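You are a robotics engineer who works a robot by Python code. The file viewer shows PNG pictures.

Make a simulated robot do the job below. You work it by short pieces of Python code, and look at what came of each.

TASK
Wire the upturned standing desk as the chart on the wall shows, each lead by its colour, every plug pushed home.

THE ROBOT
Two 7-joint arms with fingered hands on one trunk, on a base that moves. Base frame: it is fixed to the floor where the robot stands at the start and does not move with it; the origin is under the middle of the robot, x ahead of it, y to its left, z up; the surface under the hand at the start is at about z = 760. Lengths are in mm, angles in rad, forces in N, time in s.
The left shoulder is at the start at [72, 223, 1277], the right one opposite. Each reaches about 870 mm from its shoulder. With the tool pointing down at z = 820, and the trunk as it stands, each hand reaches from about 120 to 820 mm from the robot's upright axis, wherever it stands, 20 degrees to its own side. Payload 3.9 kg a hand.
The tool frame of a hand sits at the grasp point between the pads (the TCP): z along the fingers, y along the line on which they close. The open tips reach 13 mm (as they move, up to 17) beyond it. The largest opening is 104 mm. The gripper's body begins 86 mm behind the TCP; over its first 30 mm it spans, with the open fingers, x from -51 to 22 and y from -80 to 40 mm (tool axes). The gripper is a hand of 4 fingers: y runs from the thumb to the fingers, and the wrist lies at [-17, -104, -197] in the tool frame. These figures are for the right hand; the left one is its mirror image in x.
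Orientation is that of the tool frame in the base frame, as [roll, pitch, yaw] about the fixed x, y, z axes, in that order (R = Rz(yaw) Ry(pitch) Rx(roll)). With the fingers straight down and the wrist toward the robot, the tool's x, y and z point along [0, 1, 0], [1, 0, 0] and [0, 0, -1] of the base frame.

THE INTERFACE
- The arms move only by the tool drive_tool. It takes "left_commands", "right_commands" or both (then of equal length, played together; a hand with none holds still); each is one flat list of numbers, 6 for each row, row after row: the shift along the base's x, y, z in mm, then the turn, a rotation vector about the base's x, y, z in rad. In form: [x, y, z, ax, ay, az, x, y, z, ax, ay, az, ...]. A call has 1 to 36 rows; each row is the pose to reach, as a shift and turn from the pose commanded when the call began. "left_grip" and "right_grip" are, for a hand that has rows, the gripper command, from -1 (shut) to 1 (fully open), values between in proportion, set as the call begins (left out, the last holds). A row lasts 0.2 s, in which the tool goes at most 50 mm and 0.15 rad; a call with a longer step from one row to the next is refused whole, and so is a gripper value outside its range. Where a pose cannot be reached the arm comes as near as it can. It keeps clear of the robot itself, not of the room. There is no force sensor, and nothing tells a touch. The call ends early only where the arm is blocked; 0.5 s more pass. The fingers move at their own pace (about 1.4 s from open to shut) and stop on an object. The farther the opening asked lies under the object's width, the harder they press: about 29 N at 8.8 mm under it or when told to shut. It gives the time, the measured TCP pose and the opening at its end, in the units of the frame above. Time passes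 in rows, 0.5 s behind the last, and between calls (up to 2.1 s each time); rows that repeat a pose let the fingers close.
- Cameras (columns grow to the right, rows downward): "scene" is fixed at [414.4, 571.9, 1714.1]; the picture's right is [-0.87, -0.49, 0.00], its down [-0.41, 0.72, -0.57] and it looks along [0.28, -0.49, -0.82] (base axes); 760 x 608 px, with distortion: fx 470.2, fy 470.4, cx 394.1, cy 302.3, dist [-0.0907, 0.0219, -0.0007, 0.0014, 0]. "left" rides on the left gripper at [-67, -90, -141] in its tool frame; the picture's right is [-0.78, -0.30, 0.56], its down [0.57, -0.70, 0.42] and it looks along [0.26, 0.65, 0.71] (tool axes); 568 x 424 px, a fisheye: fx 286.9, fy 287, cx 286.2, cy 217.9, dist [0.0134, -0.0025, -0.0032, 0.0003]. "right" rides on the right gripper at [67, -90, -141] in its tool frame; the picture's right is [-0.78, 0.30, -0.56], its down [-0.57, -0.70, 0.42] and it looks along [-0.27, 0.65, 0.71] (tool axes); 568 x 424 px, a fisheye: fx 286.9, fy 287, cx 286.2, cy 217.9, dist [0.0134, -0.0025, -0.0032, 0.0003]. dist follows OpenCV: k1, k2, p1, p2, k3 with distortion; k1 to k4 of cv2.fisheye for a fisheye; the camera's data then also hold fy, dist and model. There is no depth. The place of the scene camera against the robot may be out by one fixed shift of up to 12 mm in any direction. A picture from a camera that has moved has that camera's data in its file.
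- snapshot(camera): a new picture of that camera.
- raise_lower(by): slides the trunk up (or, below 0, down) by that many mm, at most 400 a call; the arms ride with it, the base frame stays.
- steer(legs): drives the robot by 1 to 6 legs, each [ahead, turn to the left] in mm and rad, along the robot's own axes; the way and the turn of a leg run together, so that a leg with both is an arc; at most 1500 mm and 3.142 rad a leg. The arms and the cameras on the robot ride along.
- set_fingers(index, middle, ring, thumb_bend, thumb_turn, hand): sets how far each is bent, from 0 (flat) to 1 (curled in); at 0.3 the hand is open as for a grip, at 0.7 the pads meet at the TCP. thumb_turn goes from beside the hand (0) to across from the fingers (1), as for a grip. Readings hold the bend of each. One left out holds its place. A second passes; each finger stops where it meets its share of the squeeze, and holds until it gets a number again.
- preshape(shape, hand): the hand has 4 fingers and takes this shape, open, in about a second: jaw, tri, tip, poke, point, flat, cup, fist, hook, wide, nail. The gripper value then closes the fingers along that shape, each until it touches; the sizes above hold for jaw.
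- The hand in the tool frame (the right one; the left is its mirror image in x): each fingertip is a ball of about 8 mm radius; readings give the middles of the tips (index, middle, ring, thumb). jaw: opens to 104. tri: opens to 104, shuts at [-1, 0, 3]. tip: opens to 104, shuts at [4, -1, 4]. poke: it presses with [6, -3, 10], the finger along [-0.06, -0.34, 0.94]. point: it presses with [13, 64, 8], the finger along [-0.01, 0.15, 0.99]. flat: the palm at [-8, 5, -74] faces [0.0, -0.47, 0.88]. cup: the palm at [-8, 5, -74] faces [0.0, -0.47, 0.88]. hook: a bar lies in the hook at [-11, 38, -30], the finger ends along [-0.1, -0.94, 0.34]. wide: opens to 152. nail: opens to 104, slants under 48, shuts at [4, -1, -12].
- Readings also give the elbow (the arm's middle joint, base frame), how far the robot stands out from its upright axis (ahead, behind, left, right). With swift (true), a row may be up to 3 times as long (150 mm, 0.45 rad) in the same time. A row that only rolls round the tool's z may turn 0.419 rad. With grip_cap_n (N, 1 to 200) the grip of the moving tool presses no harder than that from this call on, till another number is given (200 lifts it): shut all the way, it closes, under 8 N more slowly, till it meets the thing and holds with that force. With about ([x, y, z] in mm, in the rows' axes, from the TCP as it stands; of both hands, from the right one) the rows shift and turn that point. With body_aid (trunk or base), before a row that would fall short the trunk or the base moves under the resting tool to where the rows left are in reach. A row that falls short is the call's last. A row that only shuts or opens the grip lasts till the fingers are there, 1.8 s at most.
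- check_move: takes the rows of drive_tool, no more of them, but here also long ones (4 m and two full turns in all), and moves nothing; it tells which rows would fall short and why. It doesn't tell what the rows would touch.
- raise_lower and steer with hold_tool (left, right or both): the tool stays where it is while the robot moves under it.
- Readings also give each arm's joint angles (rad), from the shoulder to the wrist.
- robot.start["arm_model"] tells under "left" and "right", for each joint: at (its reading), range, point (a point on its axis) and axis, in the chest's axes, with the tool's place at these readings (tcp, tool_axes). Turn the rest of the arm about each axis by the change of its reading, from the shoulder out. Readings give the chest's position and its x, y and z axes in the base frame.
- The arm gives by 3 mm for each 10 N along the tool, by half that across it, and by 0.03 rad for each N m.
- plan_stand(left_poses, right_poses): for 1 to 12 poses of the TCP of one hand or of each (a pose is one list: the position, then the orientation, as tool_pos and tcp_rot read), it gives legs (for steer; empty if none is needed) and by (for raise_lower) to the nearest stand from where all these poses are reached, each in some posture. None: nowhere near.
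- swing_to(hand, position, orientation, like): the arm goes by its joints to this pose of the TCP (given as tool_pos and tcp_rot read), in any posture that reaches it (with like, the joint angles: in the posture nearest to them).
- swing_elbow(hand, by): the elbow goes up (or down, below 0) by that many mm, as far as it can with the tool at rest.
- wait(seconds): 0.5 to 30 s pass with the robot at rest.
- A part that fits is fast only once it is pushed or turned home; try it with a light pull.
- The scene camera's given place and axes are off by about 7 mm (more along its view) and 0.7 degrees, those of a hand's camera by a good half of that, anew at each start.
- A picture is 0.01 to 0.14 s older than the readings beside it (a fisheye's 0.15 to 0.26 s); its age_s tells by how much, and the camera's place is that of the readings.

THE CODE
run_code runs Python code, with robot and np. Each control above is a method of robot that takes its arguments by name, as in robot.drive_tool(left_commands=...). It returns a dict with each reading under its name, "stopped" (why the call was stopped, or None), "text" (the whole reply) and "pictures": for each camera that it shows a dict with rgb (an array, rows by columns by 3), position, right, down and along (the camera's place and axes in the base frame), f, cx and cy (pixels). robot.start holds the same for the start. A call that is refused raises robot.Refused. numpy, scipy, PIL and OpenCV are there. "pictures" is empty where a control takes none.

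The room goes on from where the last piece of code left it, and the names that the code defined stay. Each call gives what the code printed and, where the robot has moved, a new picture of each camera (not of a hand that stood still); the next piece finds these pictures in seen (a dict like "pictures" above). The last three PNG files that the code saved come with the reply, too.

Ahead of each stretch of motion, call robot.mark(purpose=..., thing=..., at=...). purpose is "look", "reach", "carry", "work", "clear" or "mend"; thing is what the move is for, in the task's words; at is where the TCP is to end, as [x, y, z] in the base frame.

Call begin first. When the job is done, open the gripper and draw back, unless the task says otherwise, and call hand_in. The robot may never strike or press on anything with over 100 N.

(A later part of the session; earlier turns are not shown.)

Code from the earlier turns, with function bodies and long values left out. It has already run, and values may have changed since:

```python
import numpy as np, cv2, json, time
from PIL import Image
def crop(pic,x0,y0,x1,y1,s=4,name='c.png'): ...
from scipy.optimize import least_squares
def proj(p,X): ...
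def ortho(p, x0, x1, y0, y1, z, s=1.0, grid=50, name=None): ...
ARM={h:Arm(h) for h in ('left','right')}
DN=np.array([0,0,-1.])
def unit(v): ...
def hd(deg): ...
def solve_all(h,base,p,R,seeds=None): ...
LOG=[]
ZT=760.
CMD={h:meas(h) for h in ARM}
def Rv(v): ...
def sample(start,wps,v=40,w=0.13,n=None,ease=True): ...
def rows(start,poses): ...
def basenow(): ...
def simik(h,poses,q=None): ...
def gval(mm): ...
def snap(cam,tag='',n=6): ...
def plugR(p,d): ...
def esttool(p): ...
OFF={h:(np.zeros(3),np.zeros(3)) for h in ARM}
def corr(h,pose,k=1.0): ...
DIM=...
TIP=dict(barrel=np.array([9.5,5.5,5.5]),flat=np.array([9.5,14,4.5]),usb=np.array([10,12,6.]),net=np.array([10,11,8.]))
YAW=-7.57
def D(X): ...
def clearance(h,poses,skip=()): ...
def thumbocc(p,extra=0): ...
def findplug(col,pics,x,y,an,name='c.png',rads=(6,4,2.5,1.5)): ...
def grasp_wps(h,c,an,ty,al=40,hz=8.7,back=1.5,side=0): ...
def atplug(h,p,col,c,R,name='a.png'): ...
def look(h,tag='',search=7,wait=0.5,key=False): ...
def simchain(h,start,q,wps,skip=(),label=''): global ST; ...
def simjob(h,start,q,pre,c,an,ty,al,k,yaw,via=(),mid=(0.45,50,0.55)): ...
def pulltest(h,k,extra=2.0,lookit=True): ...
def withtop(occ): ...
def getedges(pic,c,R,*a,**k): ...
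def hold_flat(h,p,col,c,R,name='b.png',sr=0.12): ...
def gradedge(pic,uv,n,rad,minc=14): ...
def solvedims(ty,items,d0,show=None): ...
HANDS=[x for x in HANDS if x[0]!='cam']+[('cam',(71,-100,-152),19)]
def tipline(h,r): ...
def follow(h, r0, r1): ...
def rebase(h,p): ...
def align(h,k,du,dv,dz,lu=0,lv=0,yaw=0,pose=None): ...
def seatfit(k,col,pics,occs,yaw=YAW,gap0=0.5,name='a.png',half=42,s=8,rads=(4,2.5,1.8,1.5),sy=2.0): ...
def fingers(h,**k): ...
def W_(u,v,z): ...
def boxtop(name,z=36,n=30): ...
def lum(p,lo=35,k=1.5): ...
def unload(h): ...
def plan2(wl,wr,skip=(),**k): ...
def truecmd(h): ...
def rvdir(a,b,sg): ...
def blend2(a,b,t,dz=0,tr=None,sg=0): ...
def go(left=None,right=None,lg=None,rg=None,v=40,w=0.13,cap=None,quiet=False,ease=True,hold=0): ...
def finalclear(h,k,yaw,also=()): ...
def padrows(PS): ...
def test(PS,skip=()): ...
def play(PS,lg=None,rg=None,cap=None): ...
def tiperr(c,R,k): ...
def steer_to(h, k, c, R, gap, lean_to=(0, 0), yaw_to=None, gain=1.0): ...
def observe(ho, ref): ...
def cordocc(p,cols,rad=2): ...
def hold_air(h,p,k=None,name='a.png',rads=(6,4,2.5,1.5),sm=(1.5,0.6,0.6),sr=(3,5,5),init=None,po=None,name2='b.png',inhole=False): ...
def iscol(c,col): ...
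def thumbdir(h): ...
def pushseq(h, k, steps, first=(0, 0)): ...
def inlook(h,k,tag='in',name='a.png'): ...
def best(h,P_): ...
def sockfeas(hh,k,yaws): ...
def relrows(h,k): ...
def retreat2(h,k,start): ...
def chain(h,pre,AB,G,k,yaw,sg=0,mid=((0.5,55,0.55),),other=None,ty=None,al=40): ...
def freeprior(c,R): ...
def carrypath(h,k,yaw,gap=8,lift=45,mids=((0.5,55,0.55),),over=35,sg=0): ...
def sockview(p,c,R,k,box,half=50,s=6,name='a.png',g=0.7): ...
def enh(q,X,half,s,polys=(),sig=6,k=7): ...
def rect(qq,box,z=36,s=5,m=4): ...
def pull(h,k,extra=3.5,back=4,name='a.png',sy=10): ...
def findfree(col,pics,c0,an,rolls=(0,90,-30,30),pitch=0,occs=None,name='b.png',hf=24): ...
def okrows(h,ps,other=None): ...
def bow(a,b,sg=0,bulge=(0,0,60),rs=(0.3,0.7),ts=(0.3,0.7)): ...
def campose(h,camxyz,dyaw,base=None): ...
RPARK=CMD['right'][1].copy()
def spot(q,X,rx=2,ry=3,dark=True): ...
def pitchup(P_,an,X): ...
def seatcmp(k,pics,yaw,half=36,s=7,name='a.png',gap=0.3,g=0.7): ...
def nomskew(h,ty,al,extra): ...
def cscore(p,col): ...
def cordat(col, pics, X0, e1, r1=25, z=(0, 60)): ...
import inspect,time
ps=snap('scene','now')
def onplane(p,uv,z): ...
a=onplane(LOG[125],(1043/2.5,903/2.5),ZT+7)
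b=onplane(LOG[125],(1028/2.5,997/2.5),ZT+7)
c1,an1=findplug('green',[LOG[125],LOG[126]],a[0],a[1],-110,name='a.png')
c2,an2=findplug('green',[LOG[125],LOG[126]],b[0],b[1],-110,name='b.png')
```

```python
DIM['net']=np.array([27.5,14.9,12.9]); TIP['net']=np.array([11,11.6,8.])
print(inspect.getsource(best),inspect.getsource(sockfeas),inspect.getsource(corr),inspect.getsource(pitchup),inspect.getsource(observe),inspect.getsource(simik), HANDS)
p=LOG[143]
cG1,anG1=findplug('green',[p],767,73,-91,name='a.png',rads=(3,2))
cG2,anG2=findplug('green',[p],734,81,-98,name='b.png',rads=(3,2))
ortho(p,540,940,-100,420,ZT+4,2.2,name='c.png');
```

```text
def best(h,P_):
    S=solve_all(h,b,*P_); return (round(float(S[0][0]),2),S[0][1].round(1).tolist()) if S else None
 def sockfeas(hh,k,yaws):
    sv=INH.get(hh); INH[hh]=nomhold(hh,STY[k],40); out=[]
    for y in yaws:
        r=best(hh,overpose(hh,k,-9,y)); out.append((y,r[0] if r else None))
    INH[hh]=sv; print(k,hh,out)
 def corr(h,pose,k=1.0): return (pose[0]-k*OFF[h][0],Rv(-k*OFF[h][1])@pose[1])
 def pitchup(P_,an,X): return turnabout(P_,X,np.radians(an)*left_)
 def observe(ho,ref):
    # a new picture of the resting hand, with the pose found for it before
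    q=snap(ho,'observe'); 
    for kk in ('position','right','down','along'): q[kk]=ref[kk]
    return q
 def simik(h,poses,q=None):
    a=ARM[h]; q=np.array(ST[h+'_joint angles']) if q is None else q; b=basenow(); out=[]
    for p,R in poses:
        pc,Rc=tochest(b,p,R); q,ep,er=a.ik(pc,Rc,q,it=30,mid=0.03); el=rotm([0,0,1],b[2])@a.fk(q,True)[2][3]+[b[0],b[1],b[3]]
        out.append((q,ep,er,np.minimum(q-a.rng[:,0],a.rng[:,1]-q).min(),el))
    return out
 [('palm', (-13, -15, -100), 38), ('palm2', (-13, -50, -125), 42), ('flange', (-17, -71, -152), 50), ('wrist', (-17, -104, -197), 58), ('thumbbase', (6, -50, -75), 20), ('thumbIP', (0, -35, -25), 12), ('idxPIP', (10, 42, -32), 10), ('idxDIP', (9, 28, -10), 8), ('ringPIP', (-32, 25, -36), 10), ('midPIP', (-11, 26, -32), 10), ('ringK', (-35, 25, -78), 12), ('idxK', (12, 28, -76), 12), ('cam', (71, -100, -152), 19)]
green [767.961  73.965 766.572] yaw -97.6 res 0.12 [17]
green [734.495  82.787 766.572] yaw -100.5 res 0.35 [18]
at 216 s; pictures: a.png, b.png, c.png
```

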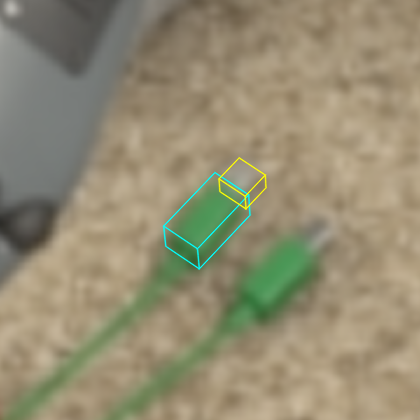

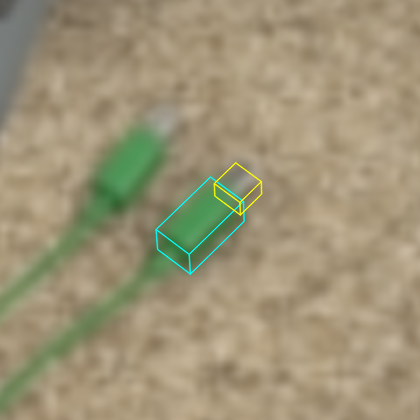

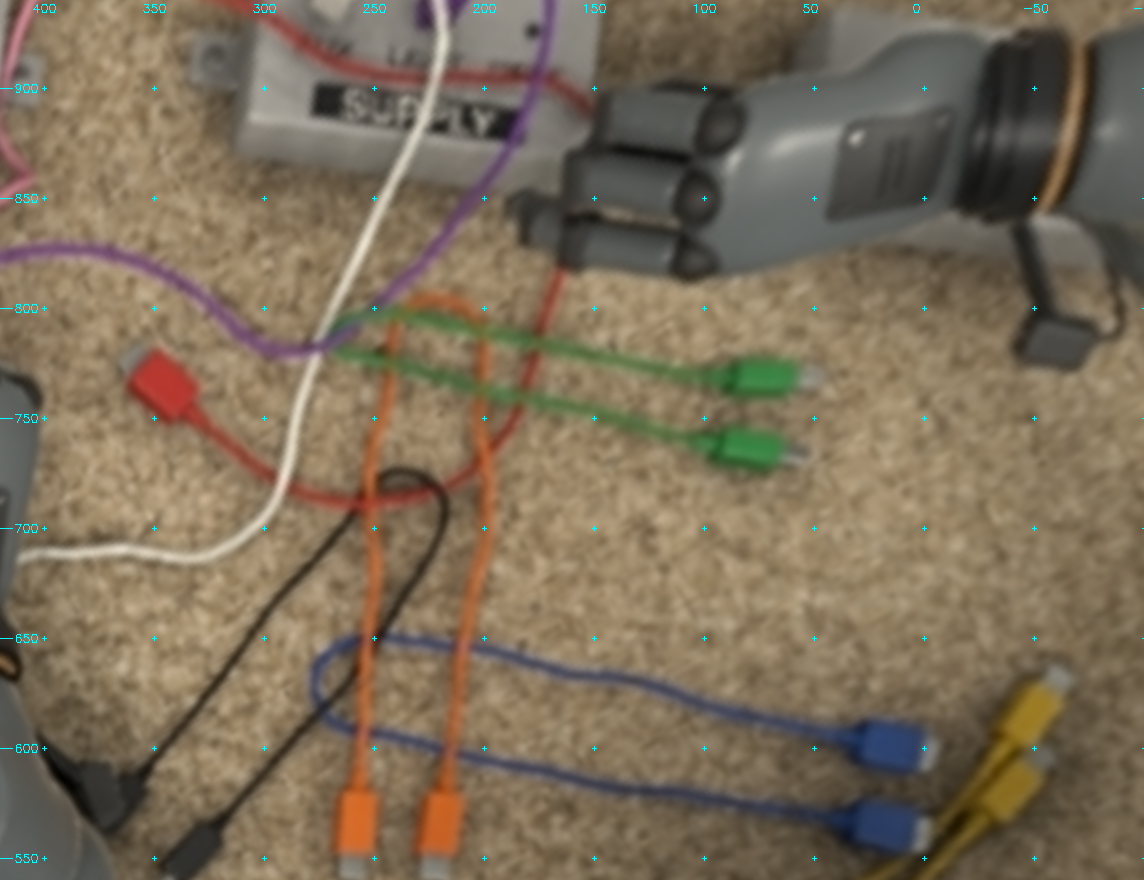

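```python
b=basenow()
OBS=campose('right',(690,-430,960),40,base=RPARK); print(OBS[0],best('right',OBS))
AB,G=grasp_wps('left',cG1,-93,'net',al=41,hz=9.5); HOV=(G[0]+[0,0,24],G[1]); print(G[0],best('left',G))
rel=relrows('left','d_power'); rt=retreat2('left','d_power',rel[-1]); print([x[0] for x in rel+rt])
a=(rt[-1][0]+[-5,-10,45],rt[-1][1]); b1=(G[0]+[-5,10,90],G[1])
WL=rt+[a]+bow(a,b1,0,(0,0,45))+[b1,HOV]
sv=CMD['left']; PL=rel+[rel[-1]]+sample(rel[-1],WL)
r0=(CMD['right'][0]+[-10,-40,45],CMD['right'][1])
WR=[r0,blend2(r0,OBS,0.5,50),OBS]
PR=sample(CMD['right'],WR)
print(len(PL),len(PR))
test({'left':PL,'right':PR},skip=('d_power',))
for p_,R_ in PL: print(p_.round(),(p_+R_@np.array([-71,-100,-152])).round())
```

```text
[ 827.359 -315.148  939.709] (1.01, [0.6, 1.3, -0.9, 1.3, -0.3, 1.0, 0.6])
[768.609  80.924 769.58 ] (0.55, [-0.1, 0.1, -0.4, 1.9, 0.2, -1.0, 1.0])
[array([741.977, 475.815, 814.008]), array([742.355, 475.056, 816.926]), array([730.264, 467.927, 827.796]), array([709.07 , 456.648, 861.68 ])]
20 16
left
 clear: [('thumbIP', (5.0, 'dimmer', 0)), ('flange', (25.1, 'plug charger', 0)), ('ringPIP', (26.1, 'desk', 19)), ('idxDIP', (27.8, 'dimmer', 0)), ('thumbbase', (33.2, 'dimmer', 0))]
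 ik: maxerr 109.1 0.160 minmargin 0.03 qend [-1.122  2.536  0.535  2.183  0.157 -0.352  2.972] elbow [ 524.  437. 1314.]
right
 clear: [('thumbIP', (60.1, 'Rcol', 19)), ('ringPIP', (69.8, 'Rcol', 19)), ('palm', (75.2, 'Rcol', 19)), ('palm2', (79.9, 'Rcol', 15)), ('flange', (82.5, 'Rcol', 15))]
 ik: maxerr 0.0 0.000 minmargin 0.69 qend [ 0.449  1.092 -0.532  1.19  -0.636  1.103  0.748] elbow [ 376. -424. 1068.]
  20 rows; every row is in reach
[742. 476. 814.] [566. 394. 836.]
[742. 475. 817.] [567. 392. 840.]
[742. 475. 817.] [567. 392. 840.]
[727. 466. 833.] [553. 383. 856.]
[709. 456. 867.] [535. 371. 890.]
[705. 444. 904.] [531. 359. 930.]
[710. 413. 916.] [540. 327. 961.]
[715. 382. 925.] [550. 298. 989.]
[720. 352. 934.] [ 562.  272. 1016.]
[725. 322. 935.] [ 575.  247. 1035.]
[730. 291. 931.] [ 588.  225. 1047.]
[735. 261. 927.] [ 602.  205. 1058.]
[740. 230. 923.] [ 616.  186. 1067.]
[745. 200. 918.] [ 631.  170. 1073.]
[751. 169. 903.] [ 646.  154. 1067.]
[756. 139. 886.] [ 661.  140. 1057.]
[761. 108. 869.] [ 676.  127. 1044.]
[765.  88. 839.] [ 686.  116. 1015.]
[767.  83. 809.] [688. 112. 985.]
[769.  81. 794.] [689. 109. 970.]
at 216 s; pictures: scene
```

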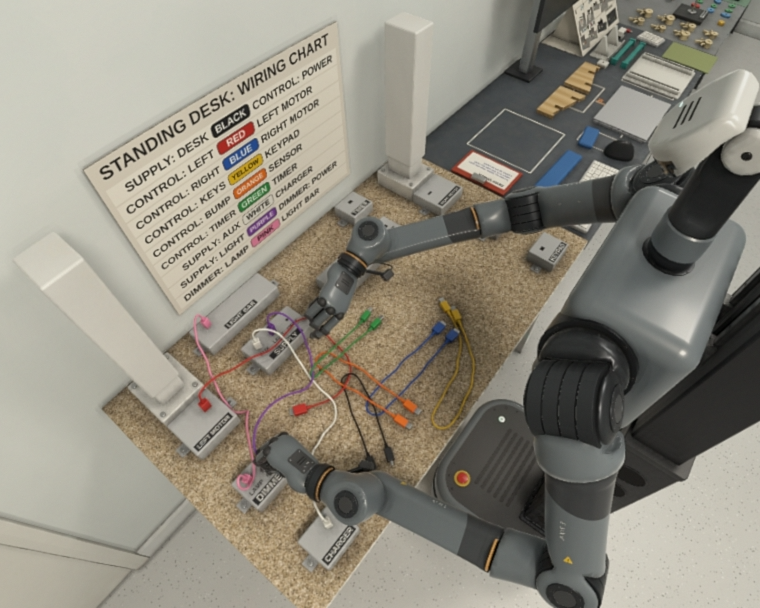

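```python
print(ST['left_joint angles'],ARM['left'].rng.T)
for i,k in enumerate(simik('left',PL)): print(i,k[0].round(2),round(k[1],1),round(k[3],2),k[4].round())
print(solve_all('left',b,*G)[:6])
print(robot.check_move(left_commands=rows(CMD['left'],PL),right_commands=rows(CMD['right'],PR+[PR[-1]]*4))['text'][:900])
```

```text
[-0.597, 0.415, 0.126, 1.901, -0.482, -0.054, 0.487] [[-1.152 -0.401 -2.566  0.035 -2.862 -2.007 -3.002]
 [ 2.967  2.566  2.566  2.513  2.862  2.007  3.002]]
0 [-0.6   0.42  0.13  1.91 -0.48 -0.06  0.49] 0.0 0.55 [203. 401. 955.]
1 [-0.61  0.45  0.11  1.93 -0.5  -0.11  0.48] 0.0 0.54 [203. 408. 959.]
2 [-0.61  0.45  0.11  1.93 -0.5  -0.11  0.48] 0.0 0.54 [203. 408. 959.]
3 [-0.68  0.49  0.1   2.03 -0.53 -0.18  0.49] 0.0 0.48 [188. 415. 973.]
4 [-0.77  0.56  0.1   2.18 -0.51 -0.28  0.51] 0.0 0.34 [169. 430. 998.]
5 [-0.82  0.66  0.12  2.31 -0.44 -0.39  0.54] 0.0 0.21 [ 166.  453. 1023.]
6 [-0.79  0.77  0.08  2.4  -0.31 -0.57  0.6 ] 0.0 0.11 [ 185.  477. 1033.]
7 [-0.72  0.84  0.04  2.47 -0.18 -0.73  0.65] 0.0 0.04 [ 210.  491. 1034.]
8 [-0.77  1.3   0.06  2.48 -0.18 -0.8   1.21] 0.0 0.03 [ 272.  553. 1134.]
9 [-0.81  1.62  0.12  2.48 -0.12 -0.82  1.59] 0.0 0.03 [ 331.  562. 1206.]
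10 [-0.64  1.8  -0.02  2.48 -0.04 -0.81  1.81] 0.0 0.03 [ 372.  554. 1236.]
11 [-0.72  2.11  0.06  2.44 -0.04 -0.72  2.24] 0.0 0.07 [ 424.  520. 1301.]
12 [-0.84  2.23  0.21  2.39 -0.01 -0.66  2.44] 0.0 0.12 [ 451.  499. 1315.]
13 [-0.96  2.31  0.36  2.34  0.02 -0.6   2.59] 0.0 0.17 [ 472.  485. 1316.]
14 [-1.12  2.39  0.5   2.25 -0.03 -0.55  2.79] 0.0 0.03 [ 498.  469. 1307.]
15 [-1.12  2.51  0.52  2.19 -0.01 -0.48  2.97] 10.5 0.03 [ 519.  444. 1313.]
16 [-1.12  2.54  0.57  2.18  0.12 -0.41  2.97] 35.6 0.03 [ 524.  436. 1315.]
17 [-1.12  2.54  0.57  2.18  0.17 -0.36  2.97] 70.1 0.03 [ 524.  436. 1315.]
18 [-1.12  2.54  0.55  2.18  0.16 -0.35  2.97] 95.5 0.03 [ 524.  437. 1314.]
19 [-1.12  2.54  0.53  2.18  0.16 -0.35  2.97] 109.1 0.03 [ 524.  437. 1314.]
[(np.float64(0.5490475340165835), array([-0.128,  0.148, -0.366,  1.936,  0.194, -0.977,  0.967])), (np.float64(0.4551759462467869), array([-0.144,  0.054, -0.316,  1.931,  0.177, -1.005,  0.873])), (np.float64(0.35258732124589587), array([ 0.106,  0.714, -0.459,  1.798, -2.51 ,  0.754, -1.97 ])), (np.float64(0.35120325714427114), array([ 0.095,  0.698, -0.443,  1.797, -2.511,  0.761, -1.99 ])), (np.float64(0.3502344248982472), array([ 0.089,  0.688, -0.434,  1.797, -2.512,  0.765, -2.002])), (np.float64(0.3496413099458415), array([ 0.274,  0.9  , -0.68 ,  1.808, -2.513,  0.669, -1.706]))]
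every row is in reach
left fingertips at the last pose, as now bent (base frame): [[776.0, 75.0, 795.0], [763.0, 126.0, 830.0], [755.0, 145.0, 825.0], [758.0, 86.0, 788.0]]
right fingertips at the last pose, as now bent (base frame): [[823.0, -293.0, 939.0], [806.0, -334.0, 977.0], [815.0, -343.0, 994.0], [832.0, -335.0, 930.0]]
at 216 s; pictures: scene
```

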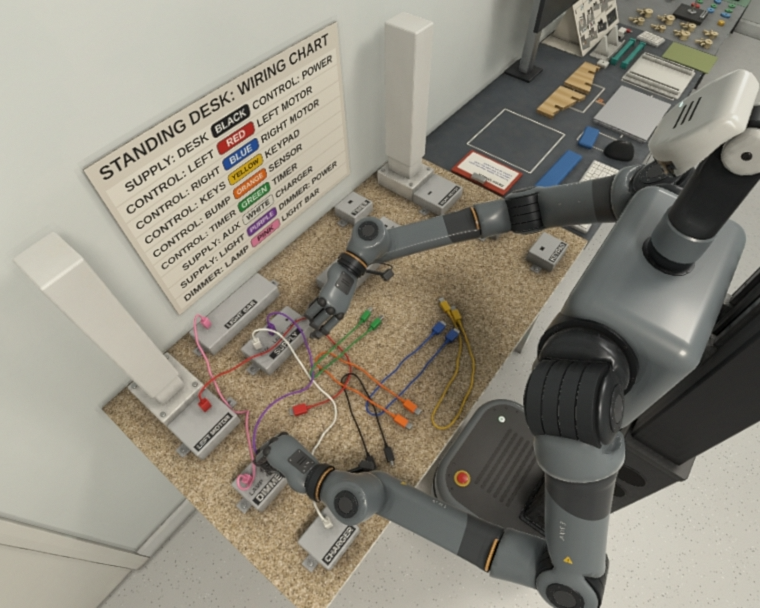

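```python
a=(rt[-1][0]+[8,-22,35],rt[-1][1]); b1=(G[0]+[3,14,70],G[1])
WL=rt+[a]+bow(a,b1,0,(55,0,22))+[b1,HOV]
PL=rel+sample(rel[-1],WL,v=40)
test({'left':PL,'right':PR},skip=('d_power',))
for i,(k,(p_,R_)) in enumerate(zip(simik('left',PL),PL)): print(i,p_.round(),k[0].round(2),round(k[1],1),round(k[3],2),k[4].round())
```

```text
left
 clear: [('thumbIP', (5.0, 'dimmer', 0)), ('flange', (25.1, 'plug charger', 0)), ('ringPIP', (26.1, 'desk', 18)), ('idxDIP', (27.8, 'dimmer', 0)), ('thumbbase', (33.2, 'dimmer', 0))]
 ik: maxerr 0.0 0.000 minmargin 0.20 qend [-0.072  0.348 -0.463  2.006  0.226 -0.981  1.18 ] elbow [353. 357. 904.]
right
 clear: [('thumbIP', (60.1, 'Rcol', 18)), ('ringPIP', (69.8, 'Rcol', 18)), ('palm', (75.2, 'Rcol', 18)), ('palm2', (79.9, 'Rcol', 15)), ('flange', (82.5, 'Rcol', 15))]
 ik: maxerr 0.0 0.000 minmargin 0.69 qend [ 0.448  1.09  -0.528  1.189 -0.641  1.104  0.749] elbow [ 376. -424. 1067.]
  19 rows; every row is in reach
0 [742. 476. 814.] [-0.6   0.42  0.13  1.91 -0.48 -0.06  0.49] 0.0 0.55 [203. 401. 955.]
1 [742. 475. 817.] [-0.61  0.45  0.11  1.93 -0.5  -0.11  0.48] 0.0 0.54 [203. 408. 959.]
2 [728. 467. 833.] [-0.67  0.48  0.1   2.02 -0.52 -0.18  0.49] 0.0 0.48 [188. 415. 973.]
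3 [712. 454. 865.] [-0.76  0.55  0.09  2.17 -0.52 -0.28  0.5 ] 0.0 0.34 [171. 429. 995.]
4 [719. 432. 894.] [-0.75  0.65  0.06  2.27 -0.46 -0.43  0.53] 0.0 0.24 [ 182.  451. 1007.]
5 [739. 403. 898.] [-0.65  0.75 -0.01  2.31 -0.33 -0.6   0.58] 0.0 0.21 [ 217.  474. 1006.]
6 [759. 375. 900.] [-0.52  0.8  -0.07  2.31 -0.2  -0.75  0.62] 0.0 0.2 [ 254.  484. 1000.]
7 [778. 347. 901.] [-0.38  0.82 -0.13  2.3  -0.08 -0.87  0.66] 0.0 0.21 [291. 486. 990.]
8 [791. 319. 899.] [-0.26  0.81 -0.18  2.28  0.01 -0.97  0.7 ] 0.0 0.23 [320. 480. 979.]
9 [795. 291. 895.] [-0.19  0.76 -0.22  2.27  0.08 -1.04  0.75] 0.0 0.24 [338. 469. 968.]
10 [800. 263. 890.] [-0.12  0.72 -0.26  2.25  0.13 -1.1   0.8 ] 0.0 0.26 [355. 455. 957.]
11 [804. 235. 885.] [-0.06  0.66 -0.28  2.22  0.18 -1.14  0.86] 0.0 0.29 [370. 440. 947.]
12 [808. 207. 880.] [-0.01  0.6  -0.3   2.18  0.23 -1.17  0.92] 0.0 0.33 [382. 424. 938.]
13 [804. 179. 872.] [ 0.    0.55 -0.32  2.17  0.25 -1.18  0.98] 0.0 0.35 [384. 409. 929.]
14 [793. 151. 861.] [-0.01  0.49 -0.35  2.16  0.26 -1.17  1.05] 0.0 0.36 [378. 394. 921.]
15 [782. 123. 850.] [-0.03  0.43 -0.37  2.14  0.28 -1.14  1.11] 0.0 0.37 [370. 379. 913.]
16 [772.  95. 835.] [-0.05  0.37 -0.41  2.11  0.28 -1.1   1.17] 0.0 0.41 [360. 364. 907.]
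17 [770.  85. 808.] [-0.07  0.35 -0.44  2.04  0.24 -1.02  1.17] 0.0 0.47 [355. 359. 905.]
18 [769.  81. 794.] [-0.07  0.35 -0.46  2.01  0.23 -0.98  1.18] 0.0 0.51 [353. 357. 904.]
at 216 s; pictures: scene
```

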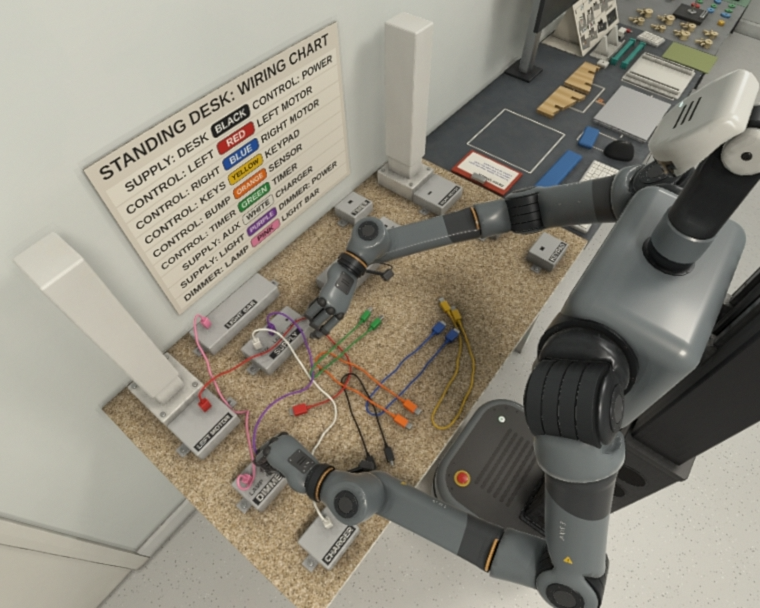

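```python
def ori(R,rx=0,ry=0,rz=0): return Rv(np.radians([0,0,rz]))@Rv(np.radians([0,ry,0]))@Rv(np.radians([rx,0,0]))@R
def P3(x,y,z,R): return (np.array([x,y,z],float),R)
for rx,ry,rz in [(0,0,0),(0,-20,0),(0,-40,0),(-30,0,0),(-30,-20,0),(0,0,30),(0,-20,30),(-30,0,40),(30,0,0),(30,0,-40)]:
    R_=ori(G[1],rx,ry,rz); print(rx,ry,rz,best('left',P3(865,375,1330,R_)),best('left',P3(750,105,1225,R_)))
```

```text
0 0 0 (0.46, [1.2, 1.5, -0.5, 1.1, -1.3, 1.5, -2.5]) (0.52, [1.0, 1.3, -0.3, 2.0, -1.7, 1.5, -1.6])
0 -20 0 (0.56, [0.7, 2.0, -0.3, 1.7, 2.2, -0.8, 0.8]) (0.29, [0.7, 1.4, -0.1, 2.2, -1.9, 1.2, -1.6])
0 -40 0 (0.52, [0.7, 0.8, 0.6, 2.0, 1.0, -1.5, 0.7]) (0.09, [0.5, 1.5, 0.1, 2.4, -2.2, 0.9, -1.5])
-30 0 0 (0.6, [0.7, 1.4, -0.0, 1.1, -1.0, 1.4, -2.4]) (0.41, [0.4, 1.5, -0.0, 2.1, -1.4, 0.8, -1.6])
-30 -20 0 (0.5, [0.7, 0.9, 0.6, 1.7, 1.5, -1.5, 0.9]) (0.31, [0.1, 1.7, 0.1, 2.2, -1.3, 0.2, -1.9])
0 0 30 (0.56, [1.2, 1.7, -0.5, 1.4, -1.5, 1.4, -1.9]) (0.4, [1.5, 1.4, -0.8, 2.1, -1.8, 1.6, -1.0])
0 -20 30 (0.79, [0.5, 1.7, 0.2, 1.7, -1.8, 1.2, -1.9]) (0.21, [1.7, 1.4, -0.9, 2.3, -2.0, 1.6, -0.9])
-30 0 40 (0.86, [-0.0, 1.7, 0.6, 1.6, -1.5, 1.0, -1.5]) (0.2, [-0.2, 2.3, 0.8, 2.3, -1.9, 0.9, -0.2])
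30 0 0 (0.37, [2.2, 0.1, 1.6, 1.2, -1.5, -1.6, -0.4]) (0.43, [1.9, 1.3, -1.2, 1.9, -1.6, 1.6, -1.7])
30 0 -40 (0.38, [1.8, 1.5, -1.0, 1.2, 2.0, -1.6, 0.1]) (0.47, [1.4, 1.3, -0.7, 1.8, -1.4, 1.4, -2.5])
at 216 s; pictures: none, as the robot has not moved
```

```python
robot.mark(purpose='clear',thing='purple plug in DIMMER: POWER',at=rt[-1][0].tolist())
r=play({'left':rel},lg=gval(25))
if not r['bad'] and r['left_opening']>19:
    robot.mark(purpose='reach',thing='green plug',at=HOV[0].tolist())
    r=play({'left':sample(CMD['left'],WL,v=40),'right':PR},lg=gval(24))
    pl=look('left','at greenA'); pr=look('right','observer',wait=0)
```

```text
left t 217.9 pos [742.  477.5 819. ] err [-0.4  2.4  2.1] [ 0.003 -0.006 -0.001] open 22.9 tips [-9.0, 20.1, 5.4] [-0.7, -20.4, 4.0] q [-0.6, 0.45, 0.11, 1.93, -0.5, -0.11, 0.48] elbow [205.0, 409.0, 959.0]
left t 221.8 pos [768.7  79.9 794.2] err [ 0.1 -1.   0.6] [-0.002 -0.001 -0.001] open 21.0 tips [-8.5, 19.1, 4.6] [-0.7, -20.4, 4.0] q [-0.09, 0.27, -0.42, 2.0, 0.22, -1.0, 1.1] elbow [342.0, 338.0, 899.0]
right t 221.8 pos [ 828.7 -314.1  940.6] err [1.3 1.  0.9] [ 0.004 -0.002  0.002] open 28.0 tips [9.0, 20.4, 3.8] [-0.1, -22.8, 2.2] q [0.44, 1.05, -0.47, 1.17, -0.7, 1.13, 0.77] elbow [373.0, -417.0, 1062.0]
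view 146 at greenA n [52, 116, 51, 37, 100, 54, 6, 4, 7, 7] res 0.17 ZT 760.14 dp [-0.322  0.658 -0.476 -0.318  0.764  0.267] est-cmd [-0.911 -0.305  0.994] [-2.496  0.585 -0.214] read-cmd [ 0.191 -0.624  0.82 ]
view 147 observer n [67, 86, 82, 103, 49, 54] res 0.14 ZT 760.16 dp [-0.891 -0.46   0.777 -1.376 -0.277  0.052] est-cmd [0.172 0.498 1.324] [ 3.85  -3.361  3.033] read-cmd [1.341 1.248 0.791]
at 222 s; pictures: scene, right, left
```

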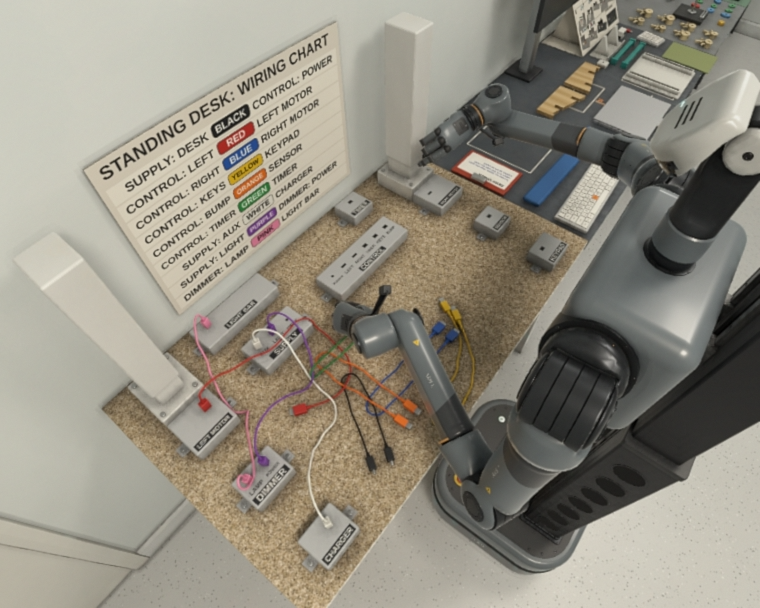

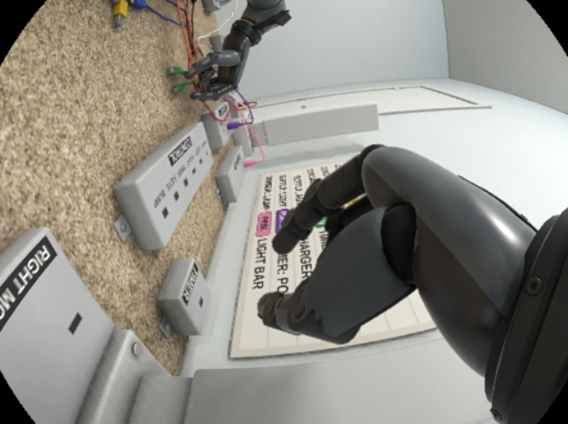

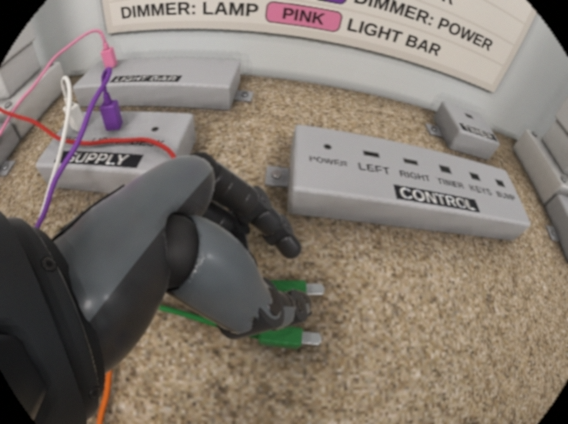

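```python
MASKCOL=[]
c,R=atplug('left',pl,'green',cG1,plugR(hd(-93),DN),name='a.png')
c2,R2=findfree('green',[pl,pr],np.r_[cG2[:2],ZT+7.4],-100,rolls=(0,90),occs=[thumbocc(pl),None],name='b.png')
crop(pr,140,40,260,130,9,'c.png')
```

```text
plug [766.182  74.019 766.614] yaw -92.2 res 0.32 [35] index (p,w,height) [ -2.  -22.1  33.2] thumb [ 1.3 17.9 35.2]
green 0 [733.   81.4 765.7] h 5.5 yaw -103.6 pitch 9.4 roll -20.1 res 0.55 [36, 4]
green 90 [733.4  82.1 767.4] h 7.2 yaw -95.9 pitch 1.2 roll 99.0 res 0.46 [26, 5]
at 222 s; pictures: a.png, b.png, c.png
```

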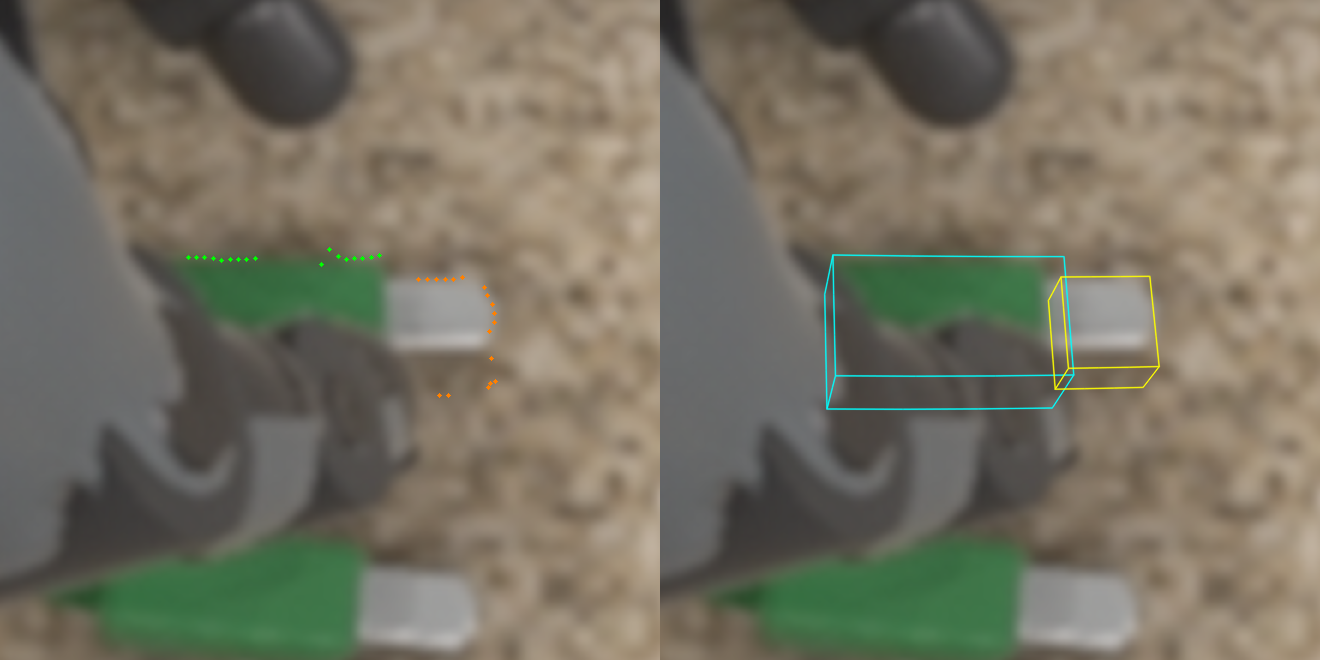

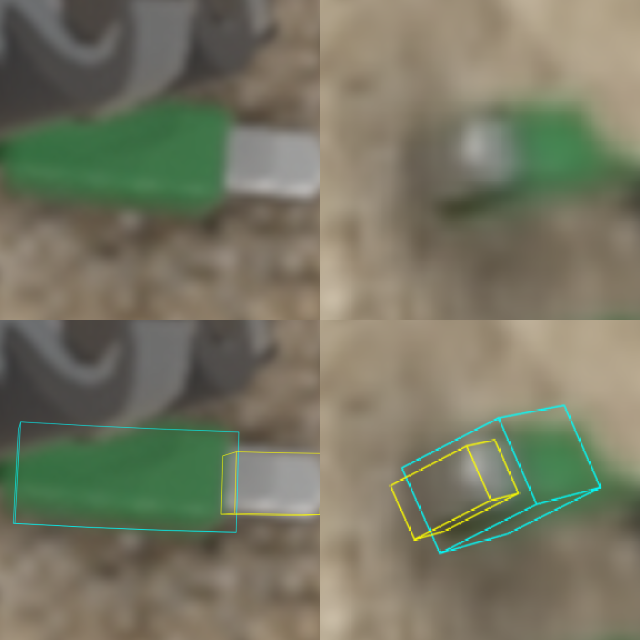

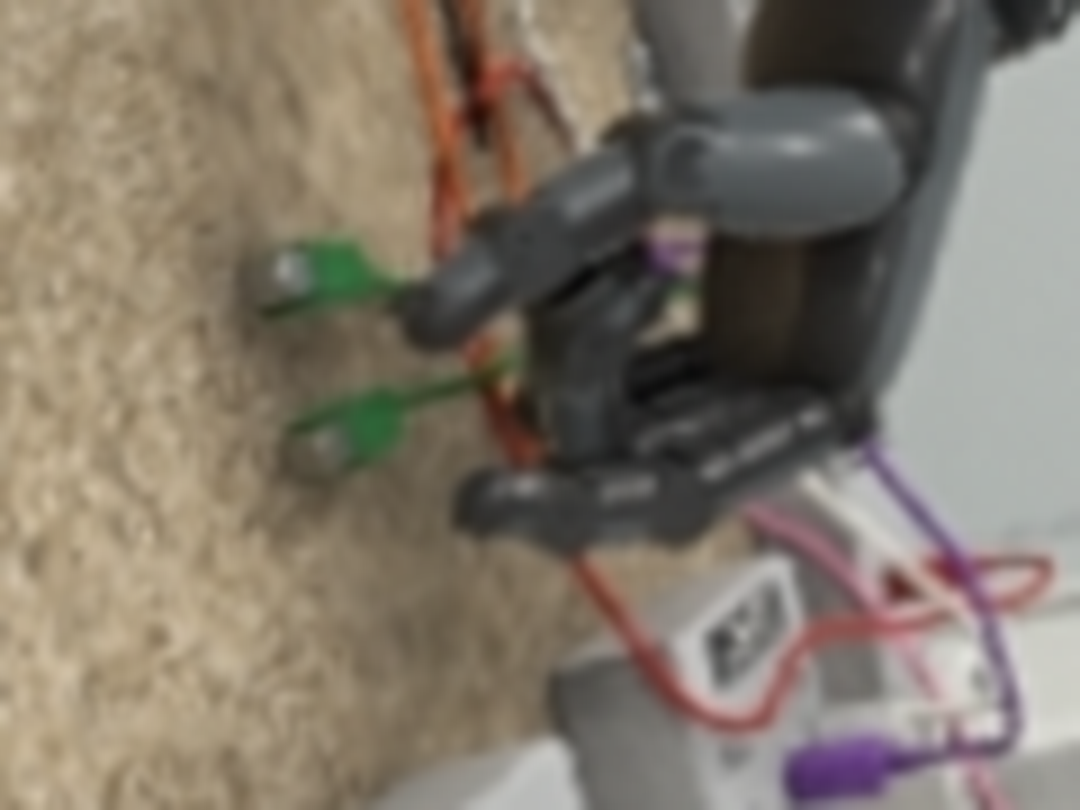

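```python
crop(pl,245,265,345,360,10,'a.png')
for hh in ('left','right'):
    for k in ('c_timer','timer'):
        sockfeas(hh,k,[YAW,YAW+90,YAW-90,YAW+180])
```

```text
c_timer left [(-7.57, 0.81), (82.43, None), (-97.57, None), (172.43, None)]
timer left [(-7.57, None), (82.43, None), (-97.57, None), (172.43, None)]
c_timer right [(-7.57, 1.03), (82.43, None), (-97.57, 0.34), (172.43, None)]
timer right [(-7.57, 1.05), (82.43, None), (-97.57, None), (172.43, None)]
at 222 s; pictures: a.png
```

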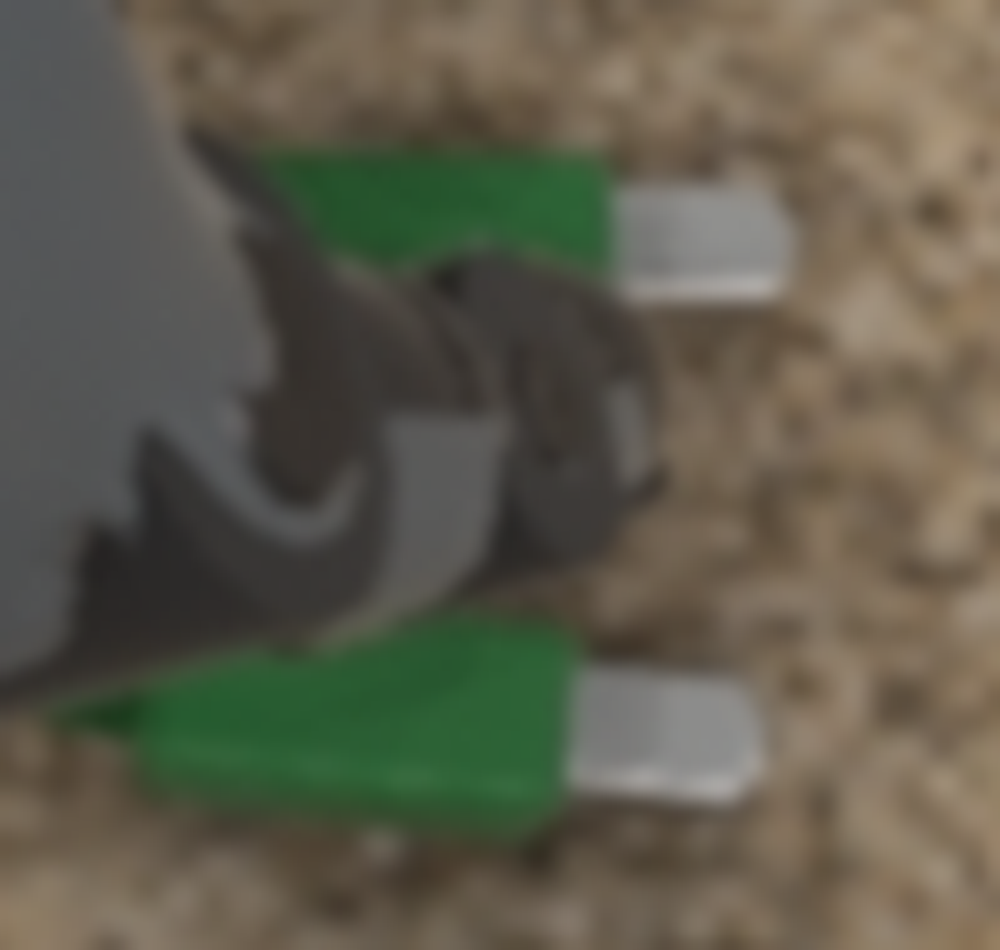

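```python
import itertools
def graspmap(h,pts,ans,ty='net'):
    for x,y in pts:
        out=[]
        for an in ans:
            r=best(h,grasp_wps(h,np.array([x,y,0.]),an,ty,al=41,hz=9.5)[1]); out.append('%d:%s'%(an,'-' if r is None else '%.2f'%r[0]))
        print(h,(x,y),' '.join(out))
t0=time.time()
graspmap('right',[(690,90),(760,-30),(760,-170),(690,-170),(600,10),(600,-45),(566,240)],range(-180,180,30))
graspmap('left',[(690,90),(760,-30),(760,-170),(690,-170)],range(-180,180,30)); print(time.time()-t0)
```

```text
right (690, 90) -180:0.73 -150:- -120:- -90:- -60:- -30:0.13 0:0.31 30:0.26 60:0.52 90:0.58 120:0.67 150:0.81
right (760, -30) -180:0.49 -150:- -120:- -90:- -60:0.14 -30:0.29 0:0.34 30:0.41 60:0.66 90:0.66 120:0.83 150:0.85
right (760, -170) -180:- -150:- -120:- -90:0.13 -60:0.25 -30:0.29 0:0.40 30:0.55 60:0.59 90:0.69 120:0.94 150:0.79
right (690, -170) -180:0.57 -150:0.34 -120:0.26 -90:0.32 -60:0.30 -30:0.31 0:0.33 30:0.50 60:0.40 90:0.53 120:0.69 150:0.87
right (600, 10) -180:0.82 -150:0.56 -120:0.41 -90:0.34 -60:0.33 -30:0.37 0:0.37 30:0.51 60:0.41 90:0.29 120:0.36 150:0.55
right (600, -45) -180:0.79 -150:0.56 -120:0.40 -90:0.38 -60:0.37 -30:0.47 0:0.34 30:0.49 60:0.32 90:0.35 120:0.35 150:0.55
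right (566, 240) -180:0.56 -150:0.16 -120:- -90:- -60:- -30:- 0:- 30:0.03 60:0.30 90:0.44 120:0.51 150:0.50
left (690, 90) -180:0.56 -150:0.58 -120:0.61 -90:0.37 -60:0.47 -30:0.45 0:0.33 30:0.33 60:0.24 90:0.22 120:0.40 150:0.58
left (760, -30) -180:0.51 -150:1.03 -120:0.68 -90:0.50 -60:0.37 -30:0.51 0:0.34 30:0.11 60:- 90:- 120:- 150:-
left (760, -170) -180:- -150:0.73 -120:0.84 -90:0.37 -60:0.45 -30:0.21 0:- 30:- 60:- 90:- 120:- 150:-
left (690, -170) -180:0.49 -150:0.65 -120:0.47 -90:0.36 -60:0.40 -30:0.21 0:- 30:- 60:- 90:- 120:- 150:-
24.43216896057129
at 222 s; pictures: none, as the robot has not moved
```

```python
NET=DIM['net'].copy()
DIM['net']=NET[[0,2,1]]; TIP['net']=np.array([12.5,8,11.6])
c,R=atplug('left',pl,'green',np.array([767.5,75,ZT+7.45]),plugR(hd(-92),DN),name='a.png'); cF=c; anF=np.degrees(np.arctan2(R[1,0],R[0,0]))
AB,G=grasp_wps('left',cF,-92,'net',al=41,hz=9.5)
Rp0=plugR(hd(-92),DN); RH=Rp0.T@G[1]      # tool axes in the plug's frame
def att(psi,th=0,ro=0):   # heading, nose up, roll
    p=hd(psi)*np.cos(np.radians(th))+[0,0,np.sin(np.radians(th))]; return plugR(p,DN)@Rv([np.radians(ro),0,0])@RH
def hangdir(Rt):
    Rp=Rt@RH.T; a=-Rp[:,0]; w=np.cross(a,DN); Q=Rv(unit(w)*np.arctan2(np.linalg.norm(w),a@DN)); y=Q@Rp[:,1]; return np.degrees(np.arctan2(y[1],y[0]))
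print(hangdir(att(-92)),hangdir(att(-92,0,30)),hangdir(att(-92,40,0)))
def gpath(top,land,put=(-160,0,0),S=(745,110)):
    L=(G[0]+[3,12,50],G[1]); T=P3(868,380,1315,att(*top)); Ld=P3(S[0],S[1],1240,att(*land)); Pt=P3(705,-195,778,att(*put))
    up=[L,(np.array([812,235,1010.]),blend2(L,T,0.4)[1]),(np.array([852,345,1180.]),blend2(L,T,0.75)[1]),T]
    dn=[(np.array([815,240,1310.]),blend2(T,Ld,0.55)[1]),Ld,(np.array([765,-20,1060.]),blend2(Ld,Pt,0.3)[1]),(np.array([765,-135,870.]),blend2(Ld,Pt,0.75)[1]),Pt]
    return up,dn
def score(up,dn):
    ps_=[G]+sample(G,up,n=14)+sample(up[-1],dn,n=20); IK=simik('left',ps_); q=np.array([i[0] for i in IK])
    return max(i[1] for i in IK),min(i[3] for i in IK),np.abs(np.diff(q,axis=0)).sum(),np.abs(np.diff(q,axis=0)).max(),q
res=[]; t0=time.time()
for top in [(-92,0,0),(-92,0,30),(-92,30,0),(-92,30,30),(-120,30,0),(-120,30,30),(-92,0,-30),(-92,30,-30),(-92,50,0),(-130,50,0),(-130,50,30),(-130,50,-30)]:
    for land in [top,(-150,30,0),(-150,50,0),(-120,30,30),(-120,30,-30)]:
        e,m,tr,mx,q=score(*gpath(top,land)); res.append((e>1,-m,top,land,round(tr,1),round(mx,2),round(hangdir(att(*land)))))
for x in sorted(res)[:14]: print(x)
print(time.time()-t0)
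```

```text
plug [766.481  76.946 767.608] yaw -91.5 res 0.17 [40] index (p,w,height) [  1.1 -22.   33.2] thumb [ 4.  18.2 35.2]
178.00000000000003 -152.0 178.00000000000003
(np.False_, np.float64(-0.316434744041044), (-130, 50, 30), (-150, 50, 0), np.float64(13.1), np.float64(0.24), 120)
(np.False_, np.float64(-0.302751654645244), (-130, 50, 30), (-150, 30, 0), np.float64(12.7), np.float64(0.24), 120)
(np.False_, np.float64(-0.3014514289649233), (-130, 50, 30), (-120, 30, -30), np.float64(13.9), np.float64(0.24), 120)
(np.False_, np.float64(-0.29162969843885156), (-92, 50, 0), (-150, 30, 0), np.float64(12.5), np.float64(0.19), 120)
(np.False_, np.float64(-0.29162969843885156), (-92, 50, 0), (-150, 50, 0), np.float64(12.5), np.float64(0.19), 120)
(np.False_, np.float64(-0.29162969843885156), (-92, 50, 0), (-120, 30, -30), np.float64(13.0), np.float64(0.19), 120)
(np.False_, np.float64(-0.28569511157898164), (-120, 30, 30), (-150, 30, 0), np.float64(12.7), np.float64(0.2), 120)
(np.False_, np.float64(-0.28569511157898164), (-120, 30, 30), (-150, 50, 0), np.float64(13.2), np.float64(0.2), 120)
(np.False_, np.float64(-0.28569511157898164), (-120, 30, 30), (-120, 30, -30), np.float64(14.0), np.float64(0.2), 120)
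(np.False_, np.float64(-0.27370981552921725), (-92, 30, 0), (-150, 30, 0), np.float64(12.6), np.float64(0.17), 120)
(np.False_, np.float64(-0.27370981552921725), (-92, 30, 0), (-150, 50, 0), np.float64(12.7), np.float64(0.17), 120)
(np.False_, np.float64(-0.27370981552921725), (-92, 30, 0), (-120, 30, -30), np.float64(13.2), np.float64(0.17), 120)
(np.False_, np.float64(-0.25523336812118913), (-92, 0, 0), (-150, 30, 0), np.float64(13.1), np.float64(0.17), 120)
(np.False_, np.float64(-0.25523336812118913), (-92, 0, 0), (-150, 50, 0), np.float64(13.6), np.float64(0.17), 120)
22.58173179626465
at 222 s; pictures: a.png
```

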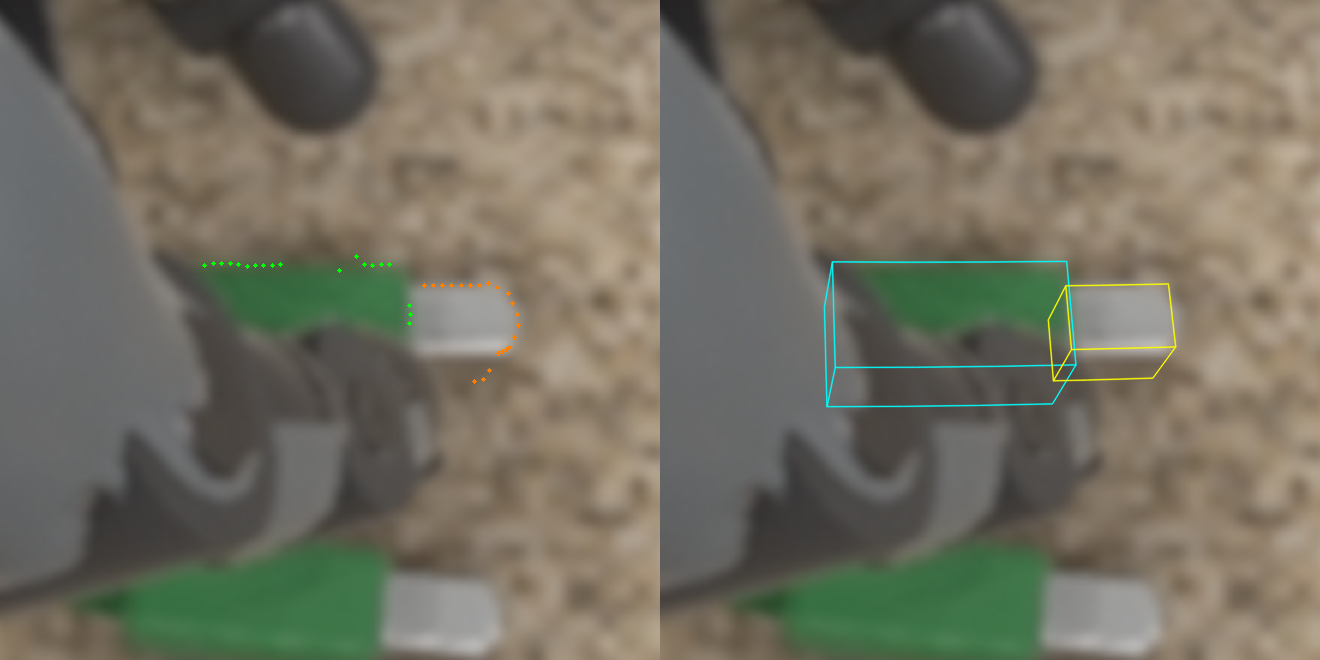

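```python
up,dn=gpath((-115,40,15),(-150,35,0),S=(738,115))
e,m,tr,mx,q=score(up,dn); print(e,m,tr,mx); print(q[::3].round(2))
Gc=corr('left',G)
ps_=[Gc]+sample(G,up,n=14)+sample(up[-1],dn,n=20)
print(okrows('left',ps_)); clearance('left',ps_)
t,Rt=esttool(pl); T=Gc[0]+OFF['left'][0]+np.array(ST['left_fingertips'])@(Rv(OFF['left'][1])@Gc[1]).T; print(T[[0,3]]-[0,0,ZT])
```

```text
3.770565843246231e-13 0.30383924498193204 12.861798939555092 0.2117532637190449
[[-0.11  0.26 -0.44  1.94  0.17 -0.95  1.14]
 [-0.05  0.44 -0.21  2.18  0.55 -1.14  1.1 ]
 [ 0.05  0.64  0.18  2.16  1.17 -1.26  0.98]
 [ 0.26  0.83  0.42  1.87  1.62 -1.4   0.9 ]
 [ 0.59  1.02  0.44  1.47  1.89 -1.53  0.89]
 [ 0.77  1.06  0.36  1.32  1.99 -1.6   0.91]
 [ 0.88  0.97  0.15  1.47  2.14 -1.69  0.96]
 [ 0.85  0.85 -0.04  1.68  2.2  -1.66  0.96]
 [ 0.83  0.71 -0.29  1.69  1.98 -1.51  0.75]
 [ 0.85  0.55 -0.54  1.56  1.76 -1.35  0.54]
 [ 0.88  0.35 -0.75  1.32  1.56 -1.17  0.33]
 [ 0.84  0.19 -0.97  1.23  1.35 -0.95  0.32]]
(True, 'every row is in reach\nleft')
 clear: [('ringPIP', (1.1, 'desk', 0)), ('idxDIP', (8.8, 'desk', 0)), ('ringK', (9.5, 'control', 34)), ('midPIP', (11.1, 'desk', 0)), ('thumbIP', (21.5, 'desk', 0))]
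 ik: maxerr 0.0 0.000 minmargin 0.30 qend [ 0.84   0.161 -1.011  1.214  1.318 -0.909  0.322] elbow [ 570.  231. 1001.]
[[787.751  79.336   7.972]
 [747.704  75.968  10.492]]
at 222 s; pictures: scene
```

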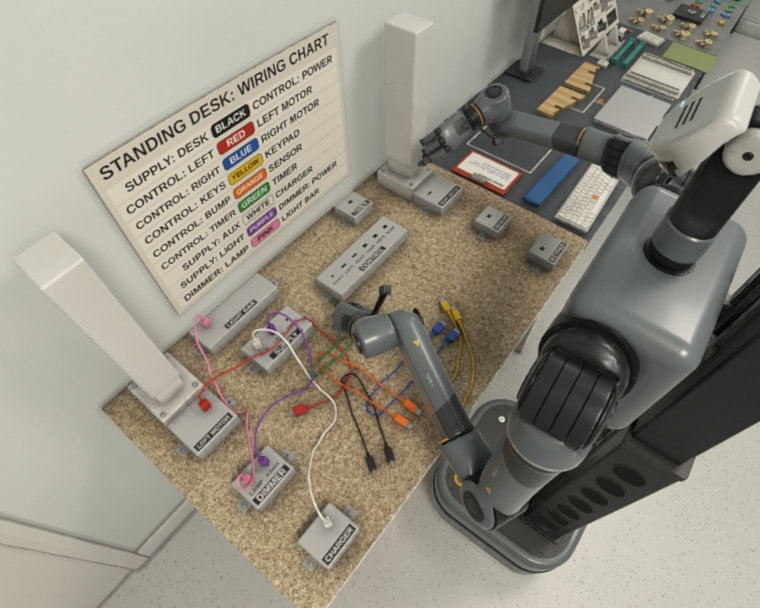

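```python
AB,G=grasp_wps('left',cF,-91.5,'net',al=40,hz=10.3,back=0.5); Gc=corr('left',G)
robot.mark(purpose='reach',thing='green plug',at=G[0].tolist())
r=go(left=[Gc],v=14)
if not r['bad']:
    r=go(left=[Gc],lg=-1,cap=22,hold=2)
    pl=look('left','closed greenA'); c,R=hold_flat('left',pl,'green',cF,plugR(hd(-91.5),DN),sr=0.08)
```

```text
left t 223.1 pos [766.1  83.7 771.3] err [-1.6  0.5  1.8] [ 0.    -0.001  0.001] open 21.0 tips [-8.5, 19.1, 4.6] [-0.7, -20.4, 4.0] q [-0.11, 0.25, -0.44, 1.95, 0.13, -0.97, 1.16] elbow [340.0, 330.0, 895.0]
left t 224.7 pos [765.3  82.1 772.7] err [-2.4 -1.1  3.2] [-0.002  0.     0.002] open 4.1 tips [-7.8, 8.1, 4.3] [3.0, -13.2, 3.6] q [-0.1, 0.25, -0.44, 1.95, 0.14, -0.97, 1.16] elbow [340.0, 330.0, 895.0]
view 148 closed greenA n [51, 90, 56, 40, 58, 58, 4, 4] res 0.14 ZT 760.17 dp [ 0.948 -0.435 -0.047  0.492  1.364  0.723] est-cmd [-1.711 -1.425  3.267] [-1.508  2.225  2.673] read-cmd [-2.418 -1.033  3.189]
in hand [-0.641 -0.22   6.087] tips in plug frame [  1.085 -10.437  -3.682] [-1.298 12.821 -2.469]
 flat fit [766.172  77.379 768.551] yaw -94.0 tilt [-2.175 -3.973] res 0.24 [66] sd rot [1.4 1.3 0.6]
at 226 s; pictures: scene, left, b.png
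```

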